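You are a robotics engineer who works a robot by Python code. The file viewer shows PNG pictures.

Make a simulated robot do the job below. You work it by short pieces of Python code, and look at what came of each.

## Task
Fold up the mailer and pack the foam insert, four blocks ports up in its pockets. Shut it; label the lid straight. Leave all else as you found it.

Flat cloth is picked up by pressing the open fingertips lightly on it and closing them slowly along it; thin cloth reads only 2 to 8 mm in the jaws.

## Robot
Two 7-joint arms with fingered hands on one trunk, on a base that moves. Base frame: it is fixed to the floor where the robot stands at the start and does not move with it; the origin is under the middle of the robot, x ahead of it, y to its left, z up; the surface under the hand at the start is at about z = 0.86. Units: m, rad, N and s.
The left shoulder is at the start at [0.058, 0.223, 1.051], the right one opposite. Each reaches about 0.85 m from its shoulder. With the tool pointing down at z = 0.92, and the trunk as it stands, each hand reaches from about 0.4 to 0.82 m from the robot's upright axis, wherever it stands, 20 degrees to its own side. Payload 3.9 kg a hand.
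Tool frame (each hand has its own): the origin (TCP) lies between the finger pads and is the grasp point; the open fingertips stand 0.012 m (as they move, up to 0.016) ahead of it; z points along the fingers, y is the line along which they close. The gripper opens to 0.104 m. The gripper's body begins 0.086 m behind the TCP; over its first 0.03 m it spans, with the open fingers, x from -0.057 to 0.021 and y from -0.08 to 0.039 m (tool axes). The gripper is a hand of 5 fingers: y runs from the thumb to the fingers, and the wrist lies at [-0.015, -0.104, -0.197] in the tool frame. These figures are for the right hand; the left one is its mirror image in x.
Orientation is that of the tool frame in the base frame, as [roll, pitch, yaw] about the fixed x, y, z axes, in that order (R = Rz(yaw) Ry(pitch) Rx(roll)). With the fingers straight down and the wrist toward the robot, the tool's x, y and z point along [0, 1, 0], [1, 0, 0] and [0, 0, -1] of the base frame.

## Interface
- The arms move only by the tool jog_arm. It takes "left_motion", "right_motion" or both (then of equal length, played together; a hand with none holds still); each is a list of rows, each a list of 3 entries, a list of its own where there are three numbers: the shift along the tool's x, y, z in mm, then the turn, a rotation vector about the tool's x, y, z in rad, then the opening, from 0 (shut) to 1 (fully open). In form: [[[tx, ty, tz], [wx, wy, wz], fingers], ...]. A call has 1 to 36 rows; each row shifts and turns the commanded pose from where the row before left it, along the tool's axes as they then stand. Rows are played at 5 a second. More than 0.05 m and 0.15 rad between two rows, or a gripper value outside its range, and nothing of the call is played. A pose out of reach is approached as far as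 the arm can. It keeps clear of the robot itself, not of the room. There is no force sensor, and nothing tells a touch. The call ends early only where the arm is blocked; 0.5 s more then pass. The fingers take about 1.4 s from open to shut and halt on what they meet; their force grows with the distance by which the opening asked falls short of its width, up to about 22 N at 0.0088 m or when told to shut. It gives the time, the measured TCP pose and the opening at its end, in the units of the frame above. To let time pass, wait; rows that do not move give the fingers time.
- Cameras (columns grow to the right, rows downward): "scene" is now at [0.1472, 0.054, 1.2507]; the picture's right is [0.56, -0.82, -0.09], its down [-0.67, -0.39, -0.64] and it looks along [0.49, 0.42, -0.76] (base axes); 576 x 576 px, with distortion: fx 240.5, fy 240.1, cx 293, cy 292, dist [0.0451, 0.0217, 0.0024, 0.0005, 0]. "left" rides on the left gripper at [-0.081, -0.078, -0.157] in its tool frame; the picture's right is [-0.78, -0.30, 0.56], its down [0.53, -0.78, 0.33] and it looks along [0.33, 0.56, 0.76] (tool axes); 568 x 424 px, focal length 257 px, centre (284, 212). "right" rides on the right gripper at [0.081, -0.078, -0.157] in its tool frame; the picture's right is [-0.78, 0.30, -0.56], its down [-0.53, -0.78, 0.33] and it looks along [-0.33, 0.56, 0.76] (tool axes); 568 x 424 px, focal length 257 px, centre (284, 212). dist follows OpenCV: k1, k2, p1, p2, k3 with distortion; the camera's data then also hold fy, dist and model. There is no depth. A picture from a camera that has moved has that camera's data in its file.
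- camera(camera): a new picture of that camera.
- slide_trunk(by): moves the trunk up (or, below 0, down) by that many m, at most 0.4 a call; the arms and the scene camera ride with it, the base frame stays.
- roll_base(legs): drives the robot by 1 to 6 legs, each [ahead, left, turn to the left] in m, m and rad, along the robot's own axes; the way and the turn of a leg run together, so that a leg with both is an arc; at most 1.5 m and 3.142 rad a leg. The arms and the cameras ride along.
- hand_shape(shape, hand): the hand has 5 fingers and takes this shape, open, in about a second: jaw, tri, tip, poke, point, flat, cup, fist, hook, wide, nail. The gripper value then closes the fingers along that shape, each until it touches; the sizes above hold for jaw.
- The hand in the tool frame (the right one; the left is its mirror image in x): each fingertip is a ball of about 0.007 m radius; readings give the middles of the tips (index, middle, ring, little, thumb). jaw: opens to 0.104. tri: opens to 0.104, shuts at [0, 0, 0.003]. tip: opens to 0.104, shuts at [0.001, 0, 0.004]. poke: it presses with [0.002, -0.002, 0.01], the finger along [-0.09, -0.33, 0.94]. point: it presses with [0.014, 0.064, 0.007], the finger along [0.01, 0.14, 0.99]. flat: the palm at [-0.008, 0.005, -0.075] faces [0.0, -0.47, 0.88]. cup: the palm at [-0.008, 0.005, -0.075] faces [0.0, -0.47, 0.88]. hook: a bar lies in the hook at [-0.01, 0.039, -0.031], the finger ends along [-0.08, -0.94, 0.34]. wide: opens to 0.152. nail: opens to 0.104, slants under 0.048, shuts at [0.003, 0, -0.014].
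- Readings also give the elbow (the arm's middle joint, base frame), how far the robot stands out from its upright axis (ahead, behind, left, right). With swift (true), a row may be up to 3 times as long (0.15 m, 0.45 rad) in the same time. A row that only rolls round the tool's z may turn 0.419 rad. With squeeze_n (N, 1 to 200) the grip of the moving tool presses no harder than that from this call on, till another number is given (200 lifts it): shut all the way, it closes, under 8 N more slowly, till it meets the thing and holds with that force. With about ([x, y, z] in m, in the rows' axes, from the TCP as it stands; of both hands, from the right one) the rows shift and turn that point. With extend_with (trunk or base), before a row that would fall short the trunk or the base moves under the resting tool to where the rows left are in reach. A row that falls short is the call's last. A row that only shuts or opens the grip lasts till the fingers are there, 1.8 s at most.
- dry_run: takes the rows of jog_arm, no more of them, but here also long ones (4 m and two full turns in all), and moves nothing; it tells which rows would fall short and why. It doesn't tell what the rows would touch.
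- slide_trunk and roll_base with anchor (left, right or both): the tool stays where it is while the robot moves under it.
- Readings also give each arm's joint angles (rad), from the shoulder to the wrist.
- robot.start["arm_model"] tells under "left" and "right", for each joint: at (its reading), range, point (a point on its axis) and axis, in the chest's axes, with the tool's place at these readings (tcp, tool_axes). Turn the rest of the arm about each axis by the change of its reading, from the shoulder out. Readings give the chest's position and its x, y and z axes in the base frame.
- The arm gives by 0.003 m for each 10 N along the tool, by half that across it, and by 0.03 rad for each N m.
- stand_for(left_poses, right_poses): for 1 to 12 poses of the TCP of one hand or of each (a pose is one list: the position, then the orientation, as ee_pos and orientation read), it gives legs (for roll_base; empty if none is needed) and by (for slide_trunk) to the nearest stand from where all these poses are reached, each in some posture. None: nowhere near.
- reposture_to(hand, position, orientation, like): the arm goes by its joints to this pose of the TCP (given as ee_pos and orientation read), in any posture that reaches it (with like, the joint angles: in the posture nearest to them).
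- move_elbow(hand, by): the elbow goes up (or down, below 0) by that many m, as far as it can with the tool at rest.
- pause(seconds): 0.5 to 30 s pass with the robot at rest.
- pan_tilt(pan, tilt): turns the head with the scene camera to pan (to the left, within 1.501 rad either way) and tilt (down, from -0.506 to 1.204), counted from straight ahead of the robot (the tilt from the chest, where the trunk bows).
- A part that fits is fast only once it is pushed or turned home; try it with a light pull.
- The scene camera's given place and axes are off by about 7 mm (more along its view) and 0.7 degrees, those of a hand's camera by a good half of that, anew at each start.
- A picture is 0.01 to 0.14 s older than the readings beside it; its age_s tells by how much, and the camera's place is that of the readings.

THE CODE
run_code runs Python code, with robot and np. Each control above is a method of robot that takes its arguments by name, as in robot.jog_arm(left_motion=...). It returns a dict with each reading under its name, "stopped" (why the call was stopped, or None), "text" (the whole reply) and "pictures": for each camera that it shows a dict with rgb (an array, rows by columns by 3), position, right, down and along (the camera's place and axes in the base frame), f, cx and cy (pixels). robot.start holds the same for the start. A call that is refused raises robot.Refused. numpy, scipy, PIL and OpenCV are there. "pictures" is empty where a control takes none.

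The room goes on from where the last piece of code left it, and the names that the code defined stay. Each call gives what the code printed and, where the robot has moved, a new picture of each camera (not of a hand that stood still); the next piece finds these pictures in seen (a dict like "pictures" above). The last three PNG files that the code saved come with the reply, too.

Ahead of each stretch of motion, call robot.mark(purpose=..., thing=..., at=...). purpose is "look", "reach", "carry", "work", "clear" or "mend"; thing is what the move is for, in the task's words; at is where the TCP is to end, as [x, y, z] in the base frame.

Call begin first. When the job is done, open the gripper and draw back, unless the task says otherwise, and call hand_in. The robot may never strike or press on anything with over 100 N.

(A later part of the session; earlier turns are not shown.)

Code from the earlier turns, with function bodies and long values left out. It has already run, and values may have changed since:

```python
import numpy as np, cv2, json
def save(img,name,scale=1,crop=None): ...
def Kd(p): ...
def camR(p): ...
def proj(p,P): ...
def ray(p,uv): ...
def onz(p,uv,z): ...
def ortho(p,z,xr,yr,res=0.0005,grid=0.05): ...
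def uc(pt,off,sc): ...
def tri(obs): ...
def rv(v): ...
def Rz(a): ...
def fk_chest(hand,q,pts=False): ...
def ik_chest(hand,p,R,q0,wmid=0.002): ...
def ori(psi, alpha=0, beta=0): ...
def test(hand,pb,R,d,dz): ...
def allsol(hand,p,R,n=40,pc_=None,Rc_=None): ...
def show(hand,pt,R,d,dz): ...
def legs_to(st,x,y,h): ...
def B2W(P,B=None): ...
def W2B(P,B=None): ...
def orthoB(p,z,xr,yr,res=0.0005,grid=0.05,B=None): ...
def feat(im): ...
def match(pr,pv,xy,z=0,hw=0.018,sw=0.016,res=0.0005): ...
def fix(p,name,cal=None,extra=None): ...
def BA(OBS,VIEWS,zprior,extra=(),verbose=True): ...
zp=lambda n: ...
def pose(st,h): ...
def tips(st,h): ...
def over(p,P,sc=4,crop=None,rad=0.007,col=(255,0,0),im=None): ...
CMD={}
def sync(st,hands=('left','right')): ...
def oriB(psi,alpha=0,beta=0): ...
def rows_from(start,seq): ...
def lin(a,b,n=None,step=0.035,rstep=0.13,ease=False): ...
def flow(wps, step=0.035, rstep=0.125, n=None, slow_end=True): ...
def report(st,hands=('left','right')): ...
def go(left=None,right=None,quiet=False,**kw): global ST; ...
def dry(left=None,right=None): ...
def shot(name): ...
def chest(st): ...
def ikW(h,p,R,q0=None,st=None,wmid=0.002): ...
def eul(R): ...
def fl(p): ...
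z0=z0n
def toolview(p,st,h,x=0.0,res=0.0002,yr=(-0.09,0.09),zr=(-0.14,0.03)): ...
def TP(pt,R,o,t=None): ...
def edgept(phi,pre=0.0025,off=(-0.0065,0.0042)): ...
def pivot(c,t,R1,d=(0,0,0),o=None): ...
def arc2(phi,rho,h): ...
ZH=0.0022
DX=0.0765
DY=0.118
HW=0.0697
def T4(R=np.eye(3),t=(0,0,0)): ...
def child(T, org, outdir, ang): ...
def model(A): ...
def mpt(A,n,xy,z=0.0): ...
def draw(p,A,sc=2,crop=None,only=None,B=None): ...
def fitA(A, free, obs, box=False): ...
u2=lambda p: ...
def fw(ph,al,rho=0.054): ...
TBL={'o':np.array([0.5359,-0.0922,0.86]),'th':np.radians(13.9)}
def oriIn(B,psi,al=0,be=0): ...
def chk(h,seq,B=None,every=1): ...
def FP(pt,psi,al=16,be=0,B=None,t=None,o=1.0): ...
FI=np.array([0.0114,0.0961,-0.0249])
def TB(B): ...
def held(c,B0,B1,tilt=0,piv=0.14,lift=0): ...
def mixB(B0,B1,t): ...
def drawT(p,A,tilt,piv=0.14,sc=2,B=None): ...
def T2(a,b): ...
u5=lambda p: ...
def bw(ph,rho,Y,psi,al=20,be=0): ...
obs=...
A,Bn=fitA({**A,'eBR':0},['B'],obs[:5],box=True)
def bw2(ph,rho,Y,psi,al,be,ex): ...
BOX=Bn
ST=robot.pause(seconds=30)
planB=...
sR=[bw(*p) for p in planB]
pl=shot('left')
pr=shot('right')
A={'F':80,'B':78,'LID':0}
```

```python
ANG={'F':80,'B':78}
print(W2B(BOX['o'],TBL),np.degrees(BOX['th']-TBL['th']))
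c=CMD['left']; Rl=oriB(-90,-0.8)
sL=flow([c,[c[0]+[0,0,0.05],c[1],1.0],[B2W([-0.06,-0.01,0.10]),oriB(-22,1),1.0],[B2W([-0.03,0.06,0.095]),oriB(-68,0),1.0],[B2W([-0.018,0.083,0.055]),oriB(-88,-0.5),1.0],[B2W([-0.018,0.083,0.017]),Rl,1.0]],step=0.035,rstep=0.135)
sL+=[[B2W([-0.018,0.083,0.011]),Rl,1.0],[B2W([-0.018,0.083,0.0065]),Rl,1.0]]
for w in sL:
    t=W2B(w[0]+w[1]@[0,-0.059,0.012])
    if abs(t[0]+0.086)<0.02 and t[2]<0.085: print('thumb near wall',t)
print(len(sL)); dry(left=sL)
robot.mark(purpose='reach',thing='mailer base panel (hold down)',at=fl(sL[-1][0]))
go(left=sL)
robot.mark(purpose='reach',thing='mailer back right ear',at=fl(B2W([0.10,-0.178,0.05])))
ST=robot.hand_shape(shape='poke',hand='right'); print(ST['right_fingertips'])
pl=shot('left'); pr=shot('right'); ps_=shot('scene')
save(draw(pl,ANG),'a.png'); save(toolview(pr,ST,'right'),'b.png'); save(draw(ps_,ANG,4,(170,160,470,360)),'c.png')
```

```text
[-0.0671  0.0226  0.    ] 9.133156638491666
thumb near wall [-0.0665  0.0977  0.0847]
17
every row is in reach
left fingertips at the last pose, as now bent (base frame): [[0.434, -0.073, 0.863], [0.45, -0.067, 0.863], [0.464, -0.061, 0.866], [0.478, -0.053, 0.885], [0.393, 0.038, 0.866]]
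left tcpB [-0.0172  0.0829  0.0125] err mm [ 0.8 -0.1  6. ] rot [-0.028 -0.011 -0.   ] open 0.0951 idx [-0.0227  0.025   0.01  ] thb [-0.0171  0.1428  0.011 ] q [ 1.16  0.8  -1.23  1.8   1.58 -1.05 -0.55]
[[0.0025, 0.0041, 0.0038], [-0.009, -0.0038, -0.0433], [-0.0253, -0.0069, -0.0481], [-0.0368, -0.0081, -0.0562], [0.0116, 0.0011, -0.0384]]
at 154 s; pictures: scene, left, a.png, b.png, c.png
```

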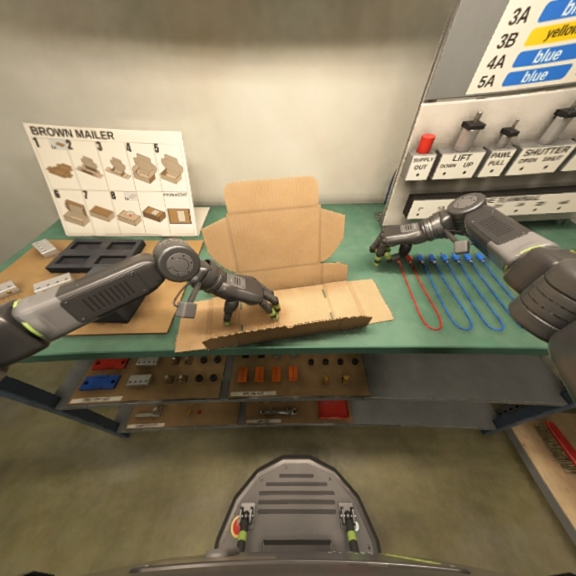

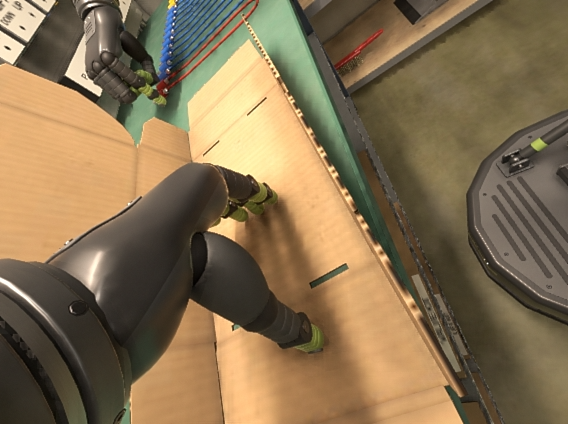

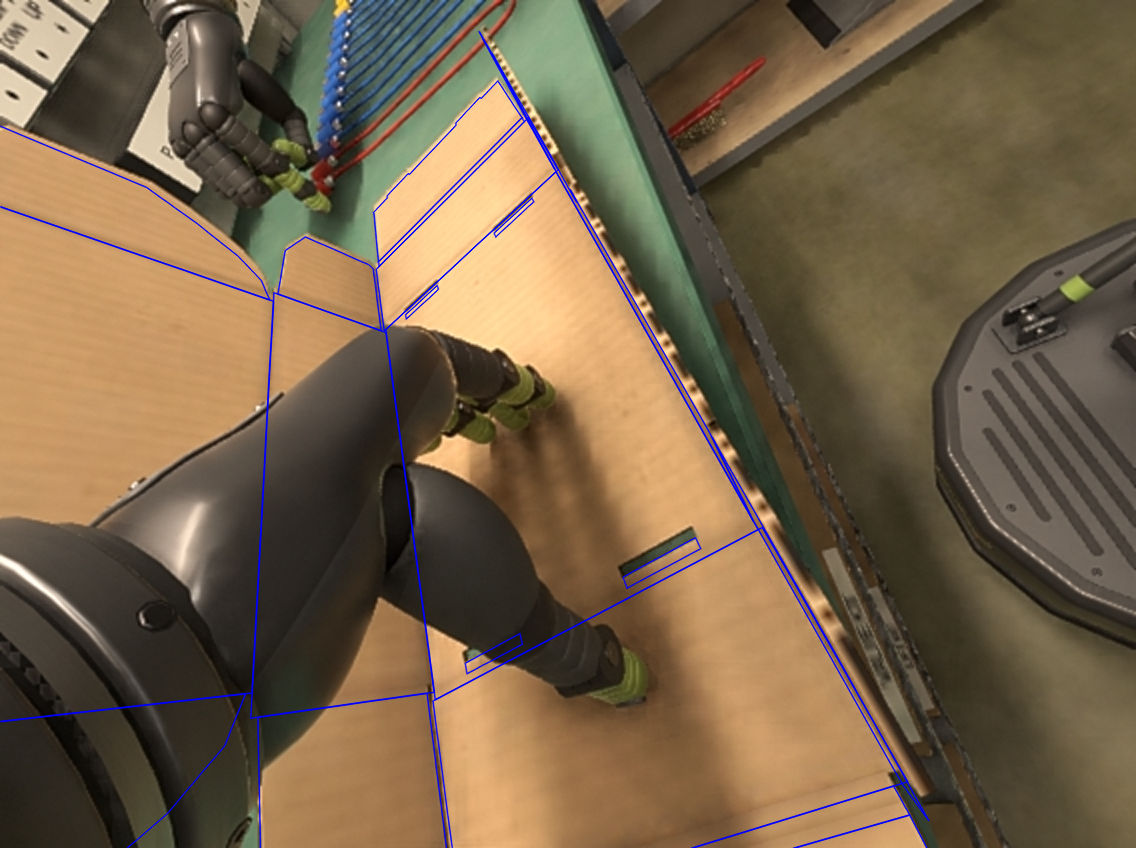

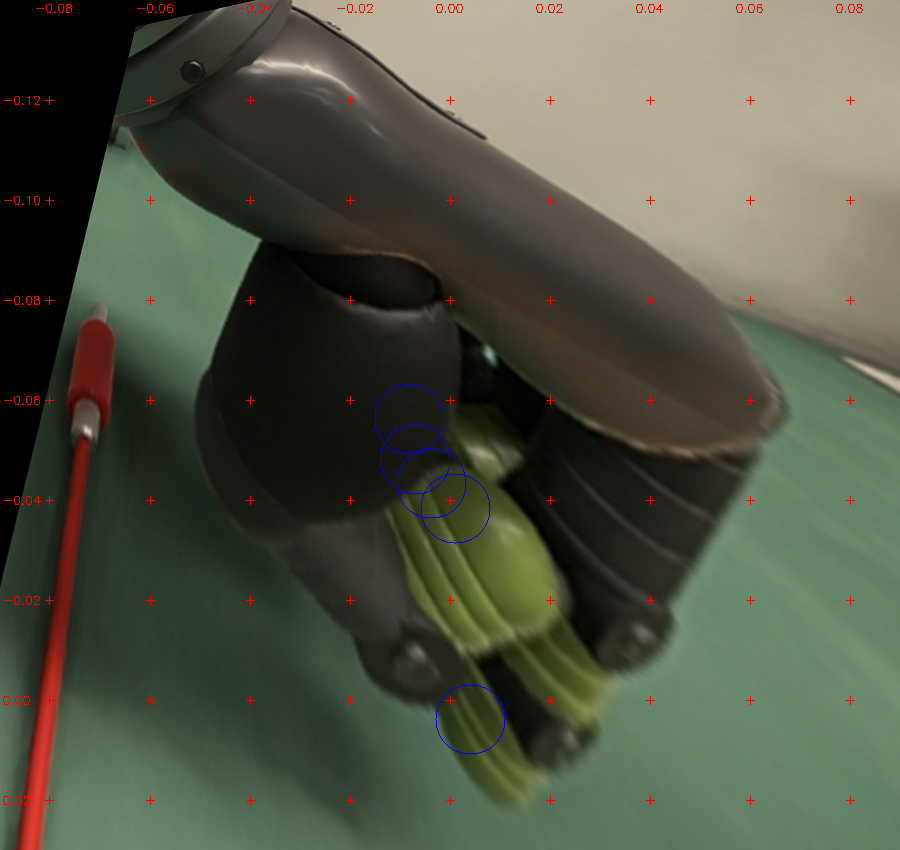

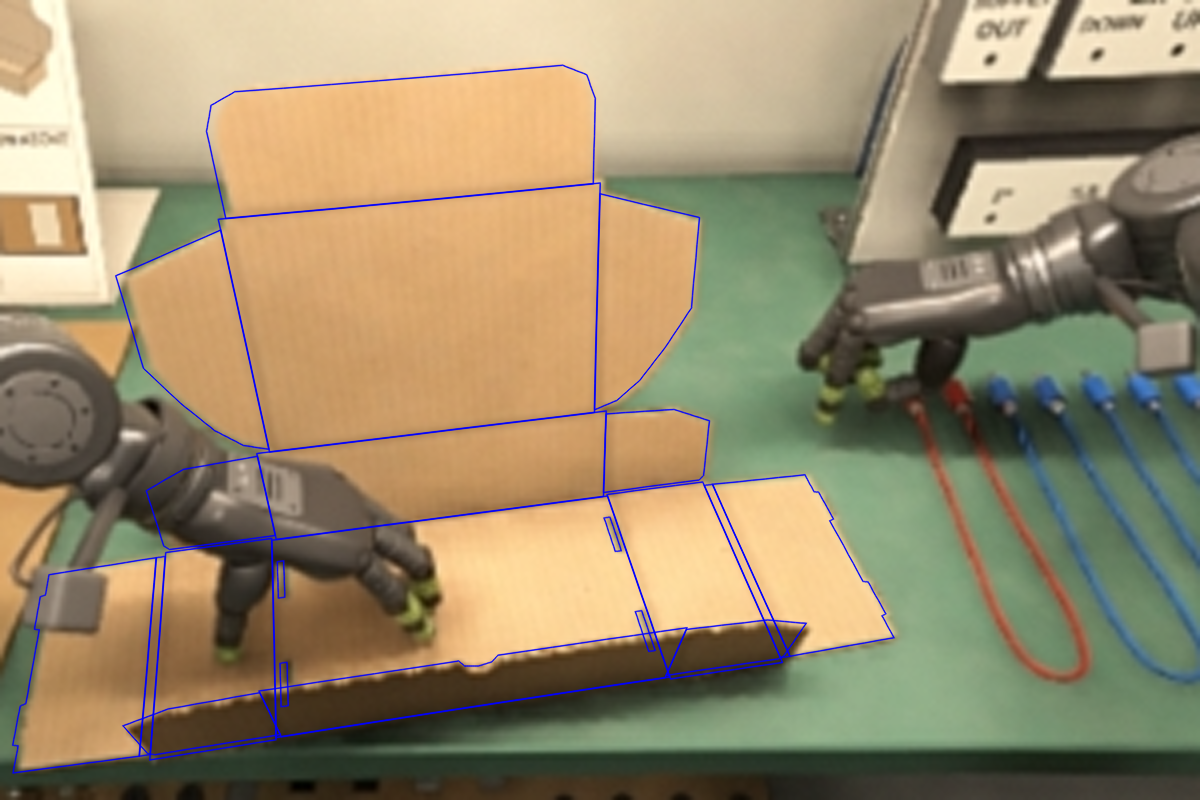

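```python
BOX={'o':B2W([0,-0.002,0]),'th':BOX['th']}; ANG['F']=78
PK=np.array([0.0025,0.0041,0.0038])
ESG={'eFL':1,'eFR':-1,'eBL':-1,'eBR':1}
def earpt(n,wall,beta,a,s,off=0.008):
    return mpt({n[1]:wall,n:beta},n,(a,ESG[n]*s),-off)
def PP(pt,psi,al,be=0,t=None,o=1.0):
    R=oriB(psi,al,be); return [B2W(pt)-R@(PK if t is None else t),R,o]
planE=[(0,78,0.061,0.046,72,30),(16,81,0.060,0.047,72,30),(34,83,0.058,0.048,70,29),(52,83,0.056,0.049,67,28),(70,81,0.054,0.05,63,27),(88,77,0.053,0.05,58,26),(105,73,0.052,0.05,54,25),(121,69,0.052,0.05,50,25),(135,67,0.052,0.05,47,25),(146,66,0.052,0.05,45,25)]
sE=[PP(earpt('eBR',w,b,a,s_),ps,al) for b,w,a,s_,ps,al in planE]
p0=earpt('eBR',78,0,0.061,0.046)
sR=flow([CMD['right'],PP(p0+[0.012,-0.05,0.003],71,26),PP(p0+[0.010,-0.012,0.0],72,30),sE[0]],step=0.03,slow_end=False)+sE[1:]
print([np.round(W2B(w[0]+w[1]@PK),3) for w in sR]); dry(right=sR)
```

```text
[array([ 0.105, -0.254,  0.042]), array([ 0.106, -0.228,  0.048]), array([ 0.105, -0.199,  0.046]), array([ 0.094, -0.176,  0.046]), array([ 0.075, -0.175,  0.05 ]), array([ 0.057, -0.168,  0.053]), array([ 0.044, -0.156,  0.056]), array([ 0.037, -0.141,  0.059]), array([ 0.036, -0.125,  0.063]), array([ 0.041, -0.109,  0.065]), array([ 0.049, -0.095,  0.066]), array([ 0.057, -0.084,  0.065]), array([ 0.064, -0.076,  0.062])]
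every row is in reach
right fingertips at the last pose, as now bent (base frame): [[0.555, -0.137, 0.921], [0.555, -0.165, 0.964], [0.568, -0.176, 0.97], [0.577, -0.185, 0.976], [0.543, -0.156, 0.959]]
at 156 s; pictures: scene
```

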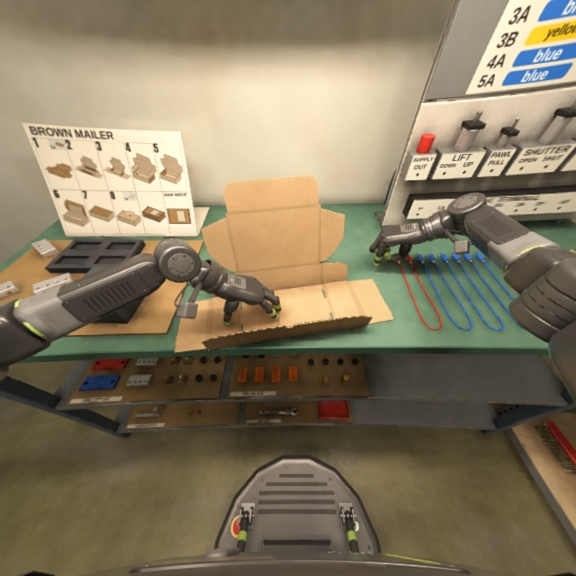

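```python
planE=[(b,w,a,min(s_,0.047),ps,al) for b,w,a,s_,ps,al in planE]
sE=[PP(earpt('eBR',w,b,a,s_),ps,al) for b,w,a,s_,ps,al in planE]
sR=flow([CMD['right'],PP(p0+[0.012,-0.05,0.003],71,26),PP(p0+[0.010,-0.012,0.0],72,30),sE[0]],step=0.03,slow_end=False)+sE[1:]
robot.mark(purpose='work',thing='mailer back right ear',at=fl(sR[-1][0]))
go(right=sR); print(ST['right_fingertips'][0])
pl=shot('left'); pr=shot('right'); ps_=shot('scene'); A={**ANG,'B':66,'eBR':146}
save(draw(pl,A,4,(60,60,330,260)),'a.png'); save(draw(pr,A),'b.png'); save(draw(ps_,A,4,(170,160,470,360)),'c.png')
```

```text
right tcpB [ 0.0613 -0.0815  0.061 ] err mm [ 0.3  0.3 -0.4] rot [0.003 0.001 0.004] open 0.0 idx [ 0.0618 -0.0776  0.0593] thb [ 0.043  -0.0914  0.0972] q [ 1.72  0.7  -2.03  1.7   1.31 -0.09  0.3 ]
[0.0025, 0.0021, 0.0029]
at 161 s; pictures: scene, right, a.png, b.png, c.png
```

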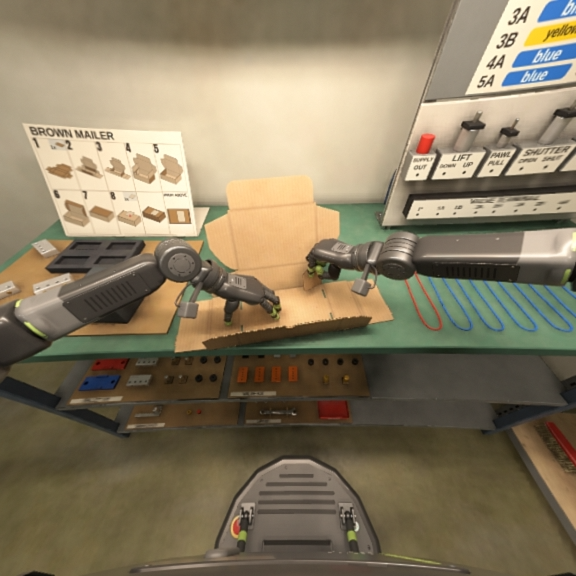

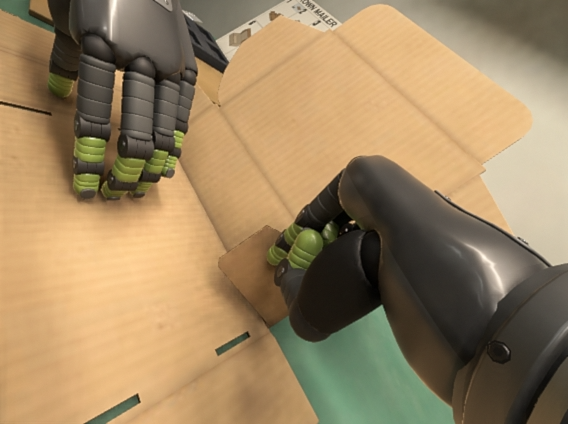

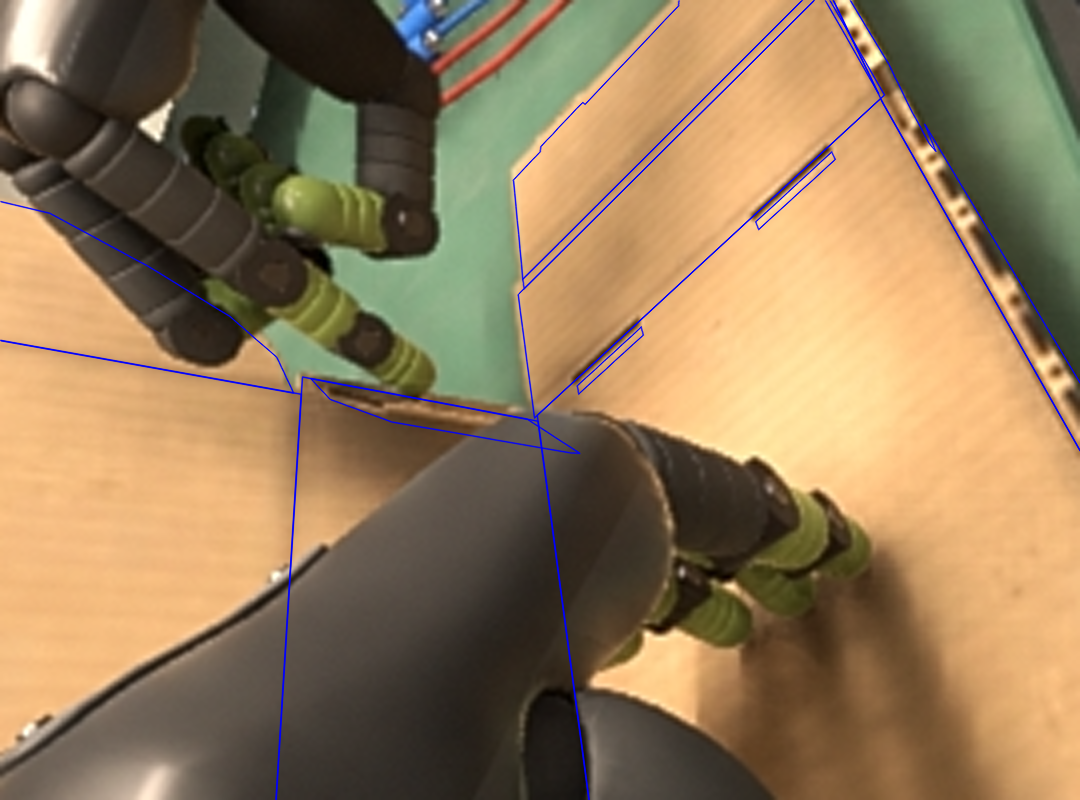

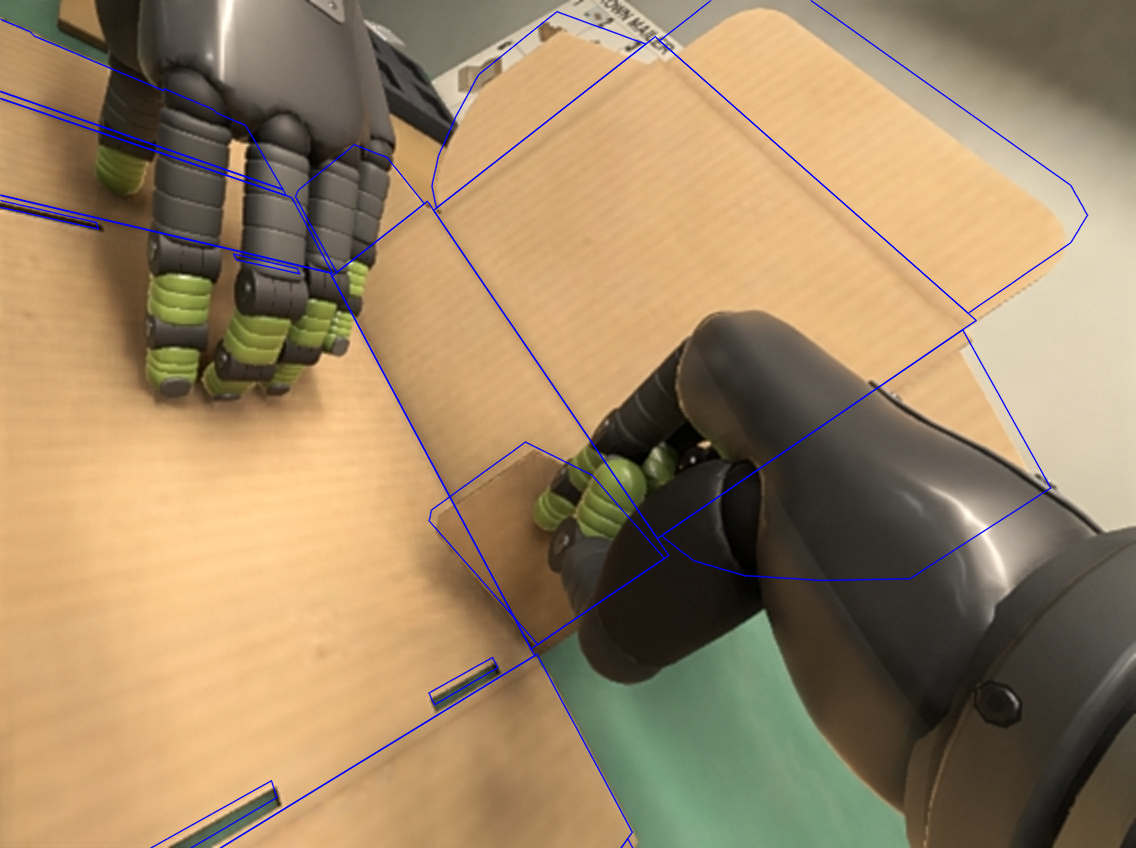

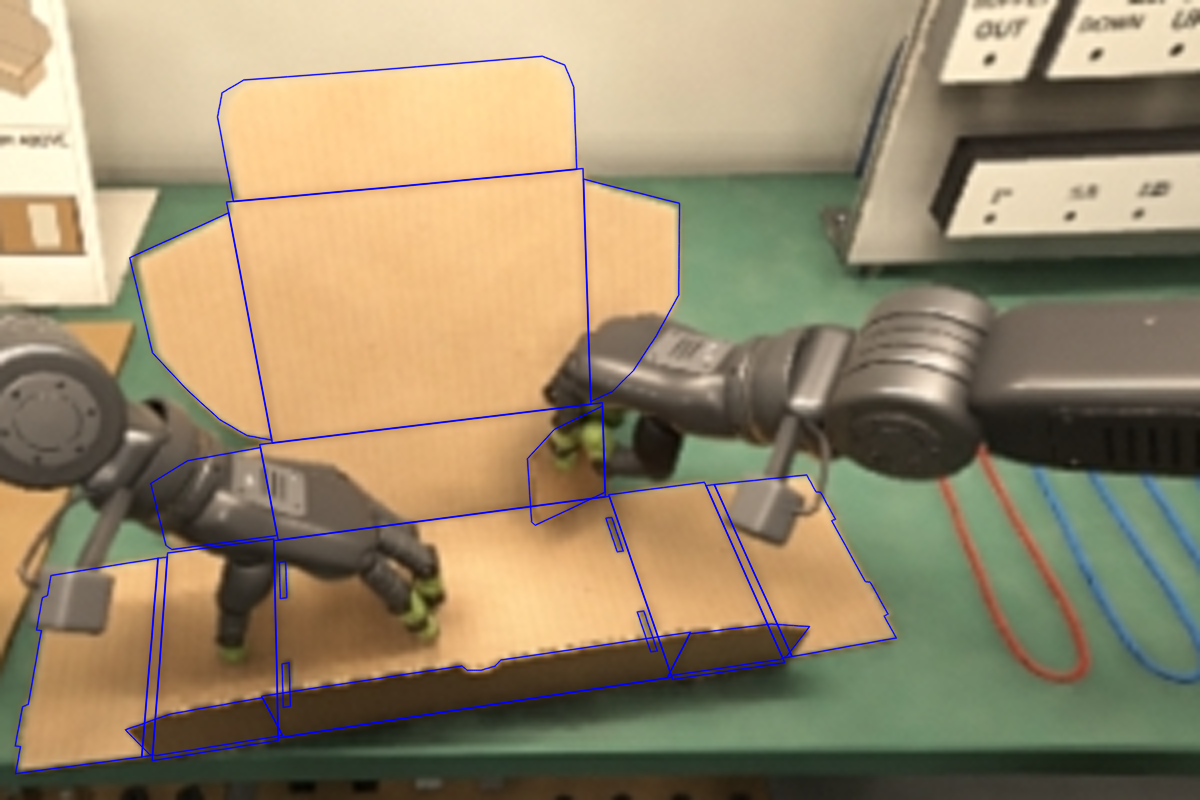

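```python
ST=robot.pause(seconds=25)
back=[PP(earpt('eBR',w,b,0.053,0.047),ps,25) for b,w,ps in((126,68,52),(104,73,58),(82,77,64))]
planF=[(0,78,0.059,0.046,74,25),(16,81,0.058,0.047,76,25),(34,83,0.057,0.047,78,25),(52,83,0.056,0.047,80,24),(70,81,0.054,0.047,82,23),(88,77,0.053,0.047,84,22),(105,73,0.052,0.047,85,21),(121,69,0.052,0.047,86,20),(136,66,0.052,0.047,87,20),(149,65,0.052,0.047,88,20)]
sE=[PP(earpt('eFR',w,b,a,s_),ps,al) for b,w,a,s_,ps,al in planF]
p0=earpt('eFR',78,0,0.059,0.046)
s1=back+flow([back[-1],PP([0.02,-0.17,0.066],68,25),PP([-0.075,-0.2,0.072],72,25),PP(p0+[-0.014,-0.014,0.012],73,25),sE[0]],step=0.032,slow_end=False)
sR=s1+sE[1:]
print([tuple(np.round(W2B(w[0]+w[1]@PK),3)) for w in s1]); dry(right=sR)
robot.mark(purpose='work',thing='mailer front right ear',at=fl(sR[-1][0]))
go(right=sR); print(ST['right_fingertips'][0])
pl=shot('left'); pr=shot('right'); ps_=shot('scene'); A={**ANG,'eBR':85,'F':65,'eFR':146}
save(draw(pl,A,4,(100,0,370,220)),'a.png'); save(draw(pr,A),'b.png'); save(draw(ps_,A,4,(170,160,470,360)),'c.png')
```

```text
[(np.float64(0.05), np.float64(-0.09), np.float64(0.064)), (np.float64(0.039), np.float64(-0.11), np.float64(0.063)), (np.float64(0.037), np.float64(-0.13), np.float64(0.06)), (np.float64(0.027), np.float64(-0.16), np.float64(0.064)), (np.float64(0.01), np.float64(-0.177), np.float64(0.067)), (np.float64(-0.017), np.float64(-0.189), np.float64(0.07)), (np.float64(-0.048), np.float64(-0.197), np.float64(0.071)), (np.float64(-0.078), np.float64(-0.2), np.float64(0.072)), (np.float64(-0.106), np.float64(-0.191), np.float64(0.06)), (np.float64(-0.094), np.float64(-0.174), np.float64(0.046))]
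every row is in reach
right fingertips at the last pose, as now bent (base frame): [[0.438, -0.193, 0.919], [0.455, -0.202, 0.963], [0.472, -0.201, 0.97], [0.484, -0.201, 0.976], [0.44, -0.205, 0.958]]
right tcpB [-0.0641 -0.0793  0.0617] err mm [-0.5  0.5  0.5] rot [ 0.001  0.004 -0.007] open 0.0 idx [-0.0659 -0.0761  0.0591] thb [-0.0708 -0.0957  0.0995] q [ 1.84  0.72 -2.17  1.7  -0.23  0.7   1.51]
[0.0019, 0.002, 0.0035]
at 193 s; pictures: scene, right, a.png, b.png, c.png
```

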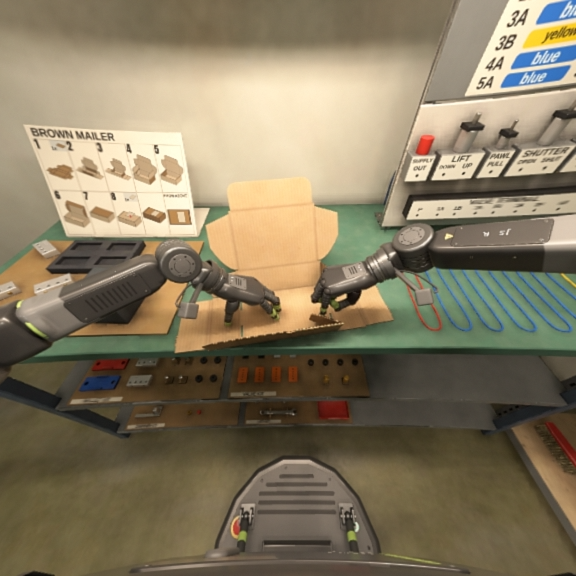

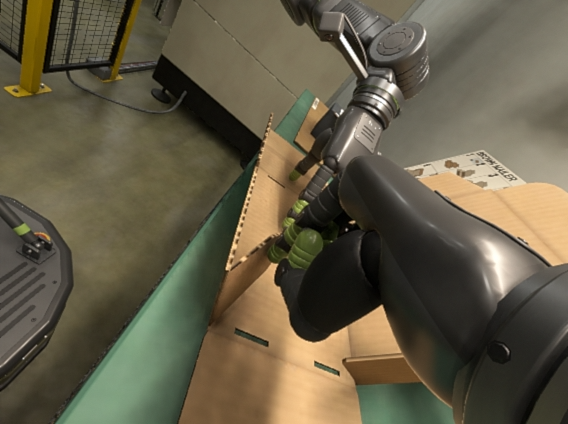

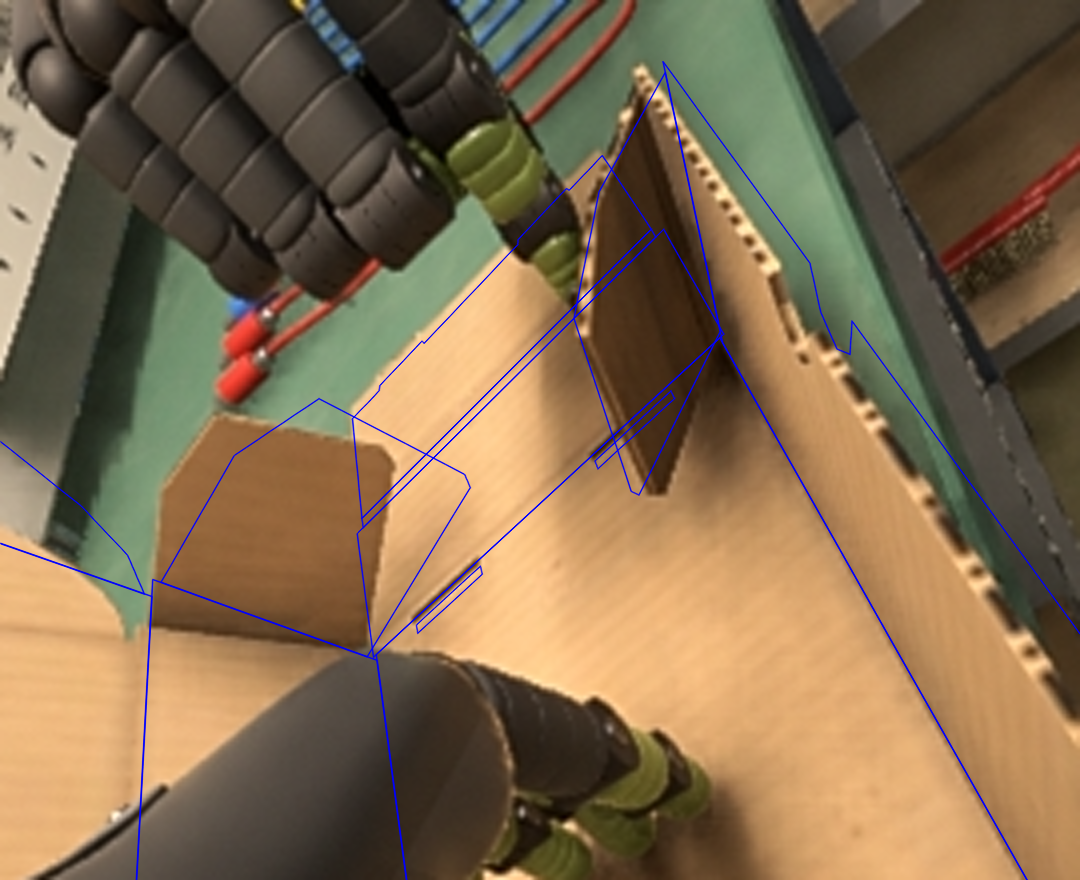

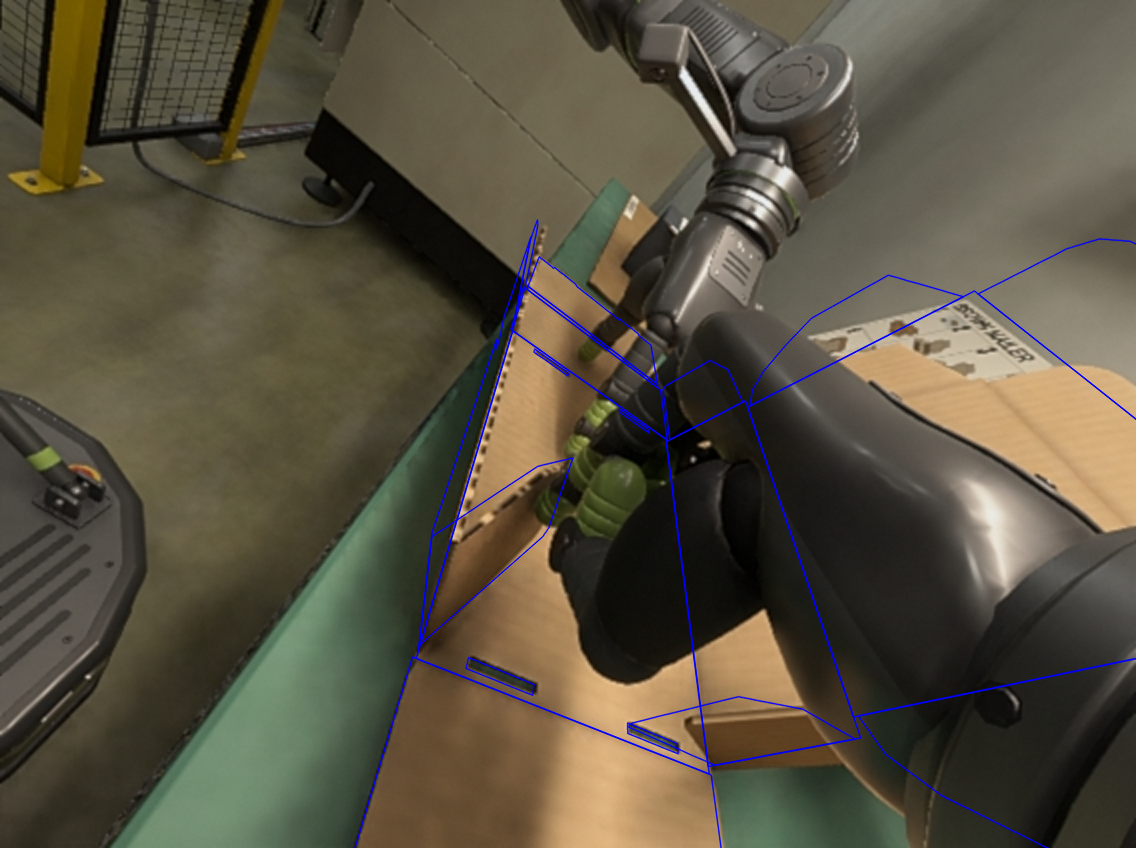

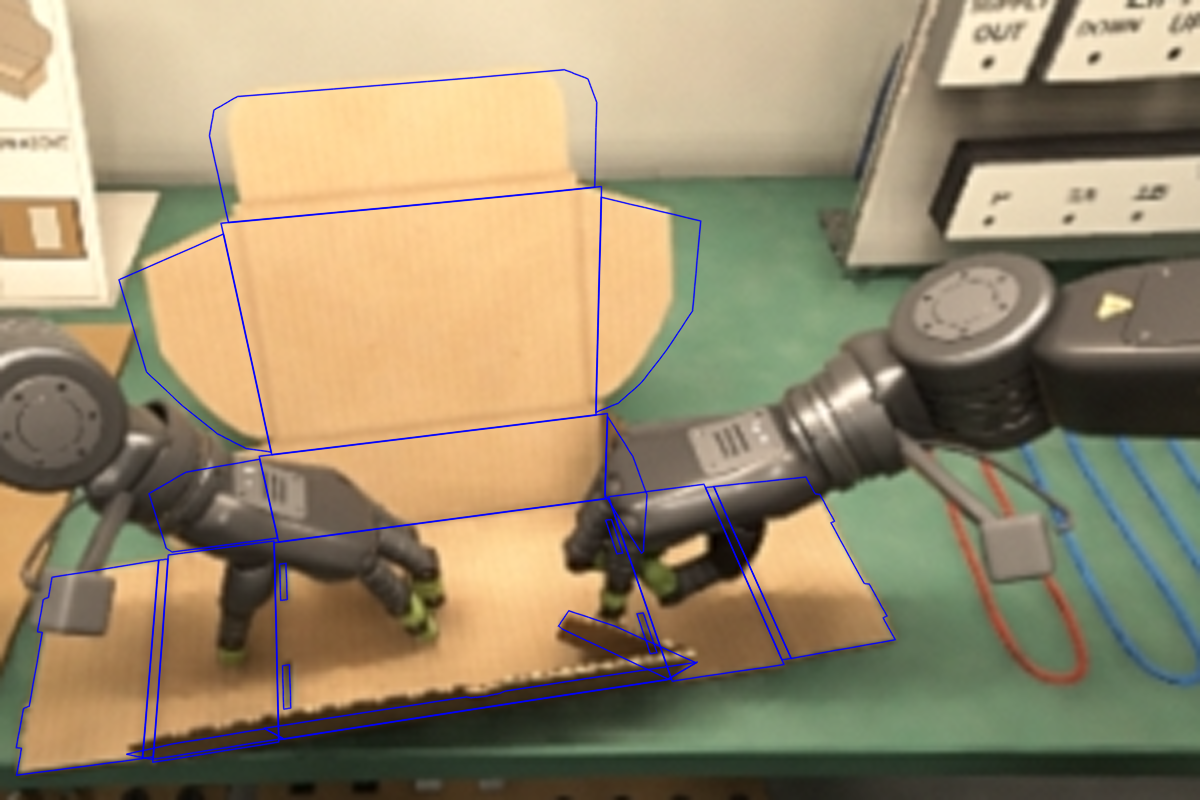

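```python
ST=robot.pause(seconds=10)
back=[PP(earpt('eFR',w,b,0.053,0.047),ps,20) for b,w,ps in((126,69,86),(104,72,85),(82,74,84),(66,75,83))]
sR=back+flow([back[-1],PP([-0.03,-0.175,0.07],82,20),PP([-0.02,-0.21,0.085],82,18)],step=0.025)
robot.mark(purpose='clear',thing='mailer front right ear',at=fl(sR[-1][0]))
go(right=sR)
pl=shot('left'); pr=shot('right'); ps_=shot('scene'); A={**ANG,'B':58,'eBR':78,'F':70,'eFR':78}
save(draw(pl,A,4,(60,0,370,220)),'a.png'); save(draw(pr,A),'b.png'); save(draw(ps_,A,4,(170,160,470,360)),'c.png')
```

```text
right tcpB [-0.0164 -0.2173  0.0868] err mm [ 1.9 -1.9 -0.5] rot [0.004 0.003 0.004] open 0.0 idx [-0.0174 -0.2149  0.085 ] thb [-0.0245 -0.2317  0.1251] q [ 1.88  0.85 -2.17  1.4  -0.26  1.03  1.49]
at 208 s; pictures: scene, right, a.png, b.png, c.png
```

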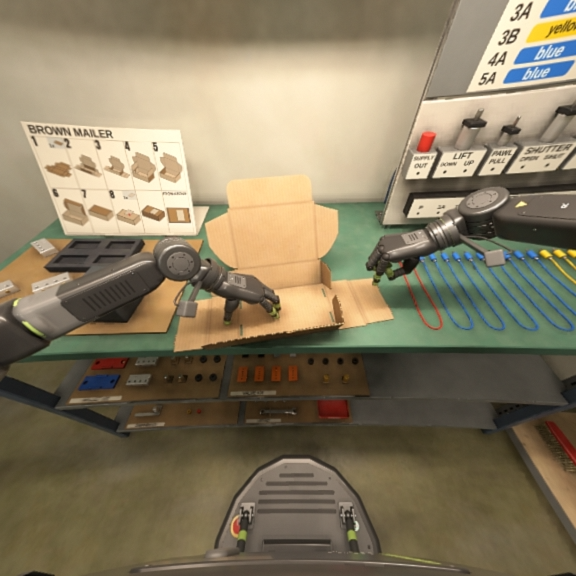

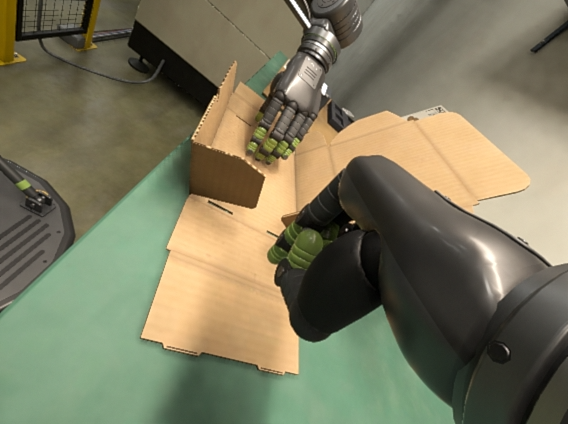

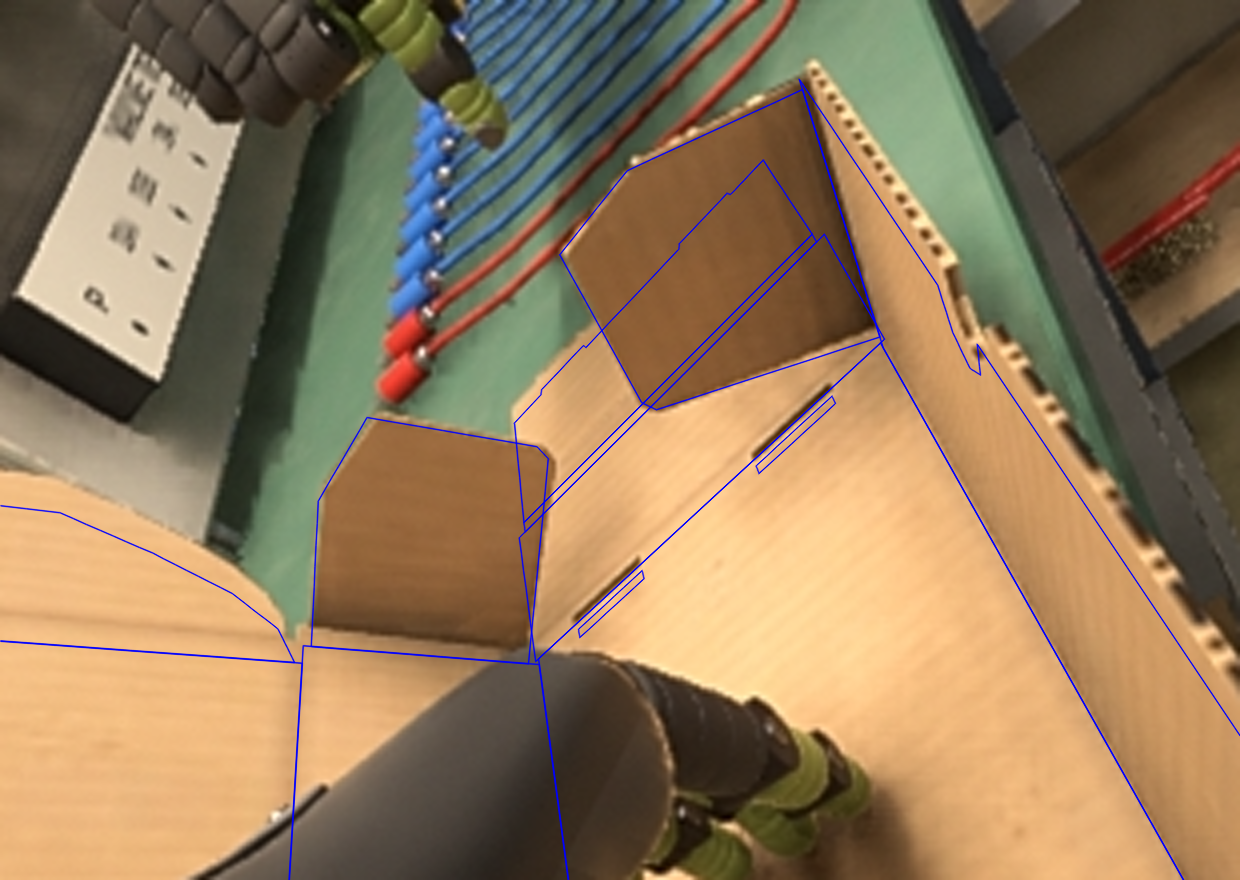

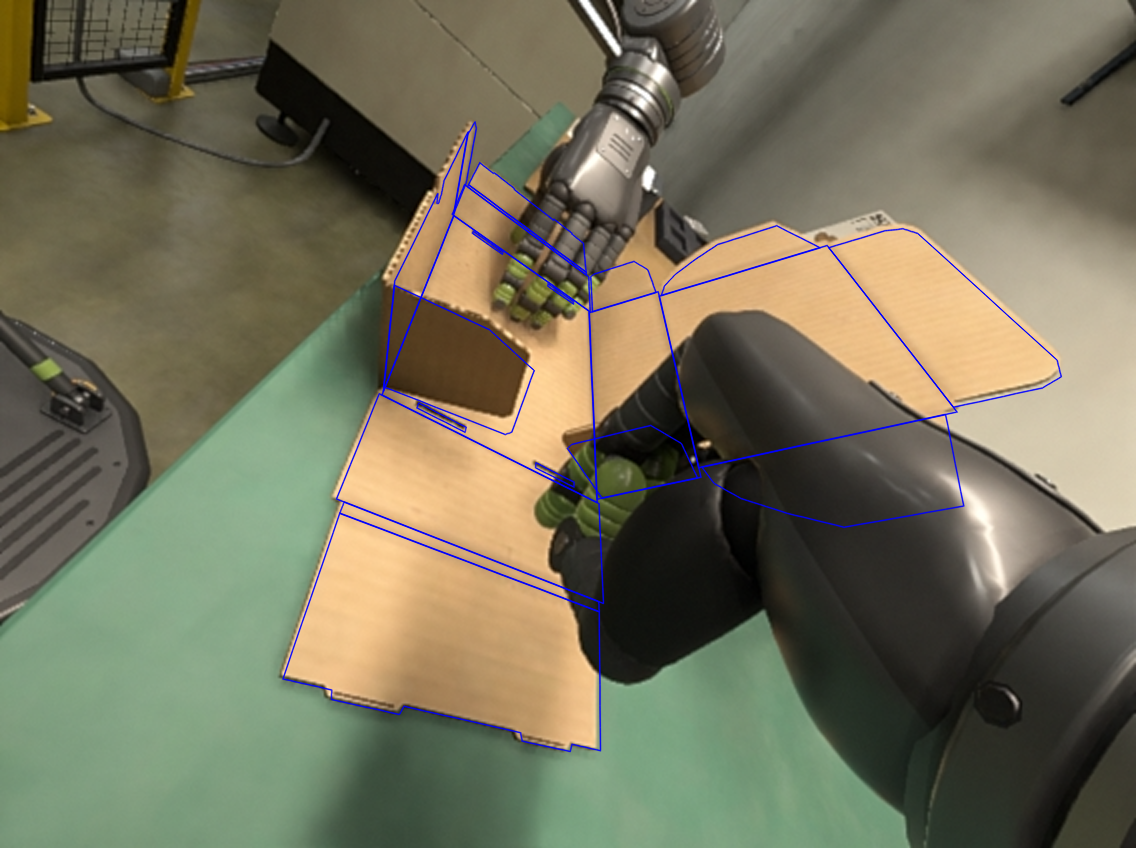

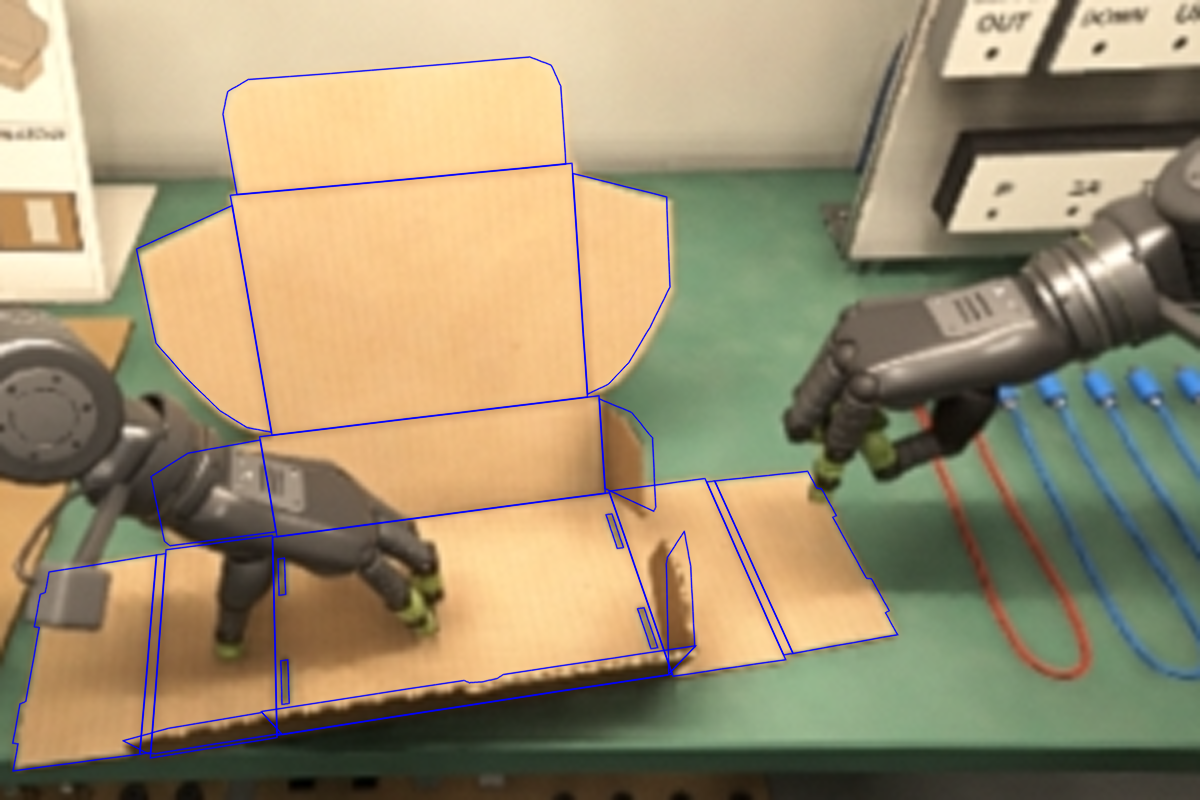

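```python
ANG.update(B=58,F=67,eBR=86,eFR=86)
obs=[(pr,'R2',(0.068,-0.072),u2((281,677))),(pr,'R2',(0.068,0.072),u2((598,749))),(pr,'R',(0.0705,-0.078),u2((333,497))),(pr,'base',(-0.0565,-0.1125),u2((417,402))),(pr,'base',(-0.0255,-0.1125),u2((465,427))),(pl,'base',(-0.0565,-0.1125),uc((831,386),(60,0),4)),(pl,'base',(0.0565,-0.1125),uc((575,619),(60,0),4)),(pl,'R2',(0.068,0.072),uc((511,413),(60,0),4))]
A,Bn=fitA(ANG,['R2'],obs,box=True)
A,Bn2=fitA(ANG,[],obs[:5],box=True)
print(W2B(onz(pr,[u2((281,677)),u2((598,749)),u2((404,706)),u2((513,732))],0.864)))
def chain(sg,c0,S,a=0.068,h=0.0,piece=2):
    # point on the side flap (outer side offset h); returns (Y,z)
    c0,c1,Th=np.radians([c0,c0+S/2,c0+S])
    if piece==0: y=a*np.cos(c0)+h*np.sin(c0); z=a*np.sin(c0)-h*np.cos(c0)
    else:
        y=0.0705*np.cos(c0)+0.006*np.cos(c1)+a*np.cos(Th)+h*np.sin(Th); z=0.0705*np.sin(c0)+0.006*np.sin(c1)+a*np.sin(Th)-h*np.cos(Th)
    return np.array([sg*(DY+y),ZH+z])
```

```text
fit {'R2': np.float64(1.8), 'dx': np.float64(-0.9), 'dy': np.float64(-0.5), 'dth': np.float64(-0.2)} res [-1.  -0.3  1.2  0.7 -0.3  0.4 -0.9  1.1 -0.9  0.9  1.3  2.5  1.5  2.6  0.3  0.6]
fit {'dx': np.float64(-0.9), 'dy': np.float64(0.5), 'dth': np.float64(0.0)} res [-0.3 -0.3  0.3 -0.2  0.6 -0.1 -0.5  0.8 -0.5  0.4]
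[[-0.0729 -0.2627  0.004 ]
 [ 0.0692 -0.2628  0.004 ]
 [-0.0275 -0.2631  0.004 ]
 [ 0.0222 -0.2636  0.004 ]]
at 208 s; pictures: none, as the robot has not moved
```

```python
import inspect
print(BOX,TBL,ANG)
print(DX,DY,HW,ZH,z0)
ps=shot('scene'); pr=shot('right'); pl=shot('left')
save(ps['rgb'],'s.png',2); save(pr['rgb'],'r.png',2); save(pl['rgb'],'l.png',2)
```

```text
{'o': array([ 0.4661, -0.0883,  0.86  ]), 'th': np.float64(0.4020044204692689)} {'o': array([ 0.5359, -0.0922,  0.86  ]), 'th': np.float64(0.2426007660272118)} {'F': 67, 'B': 58, 'eBR': 86, 'eFR': 86}
0.0765 0.118 0.0697 0.0022 0.0028917235571271544
at 210 s; pictures: s.png, r.png, l.png
```

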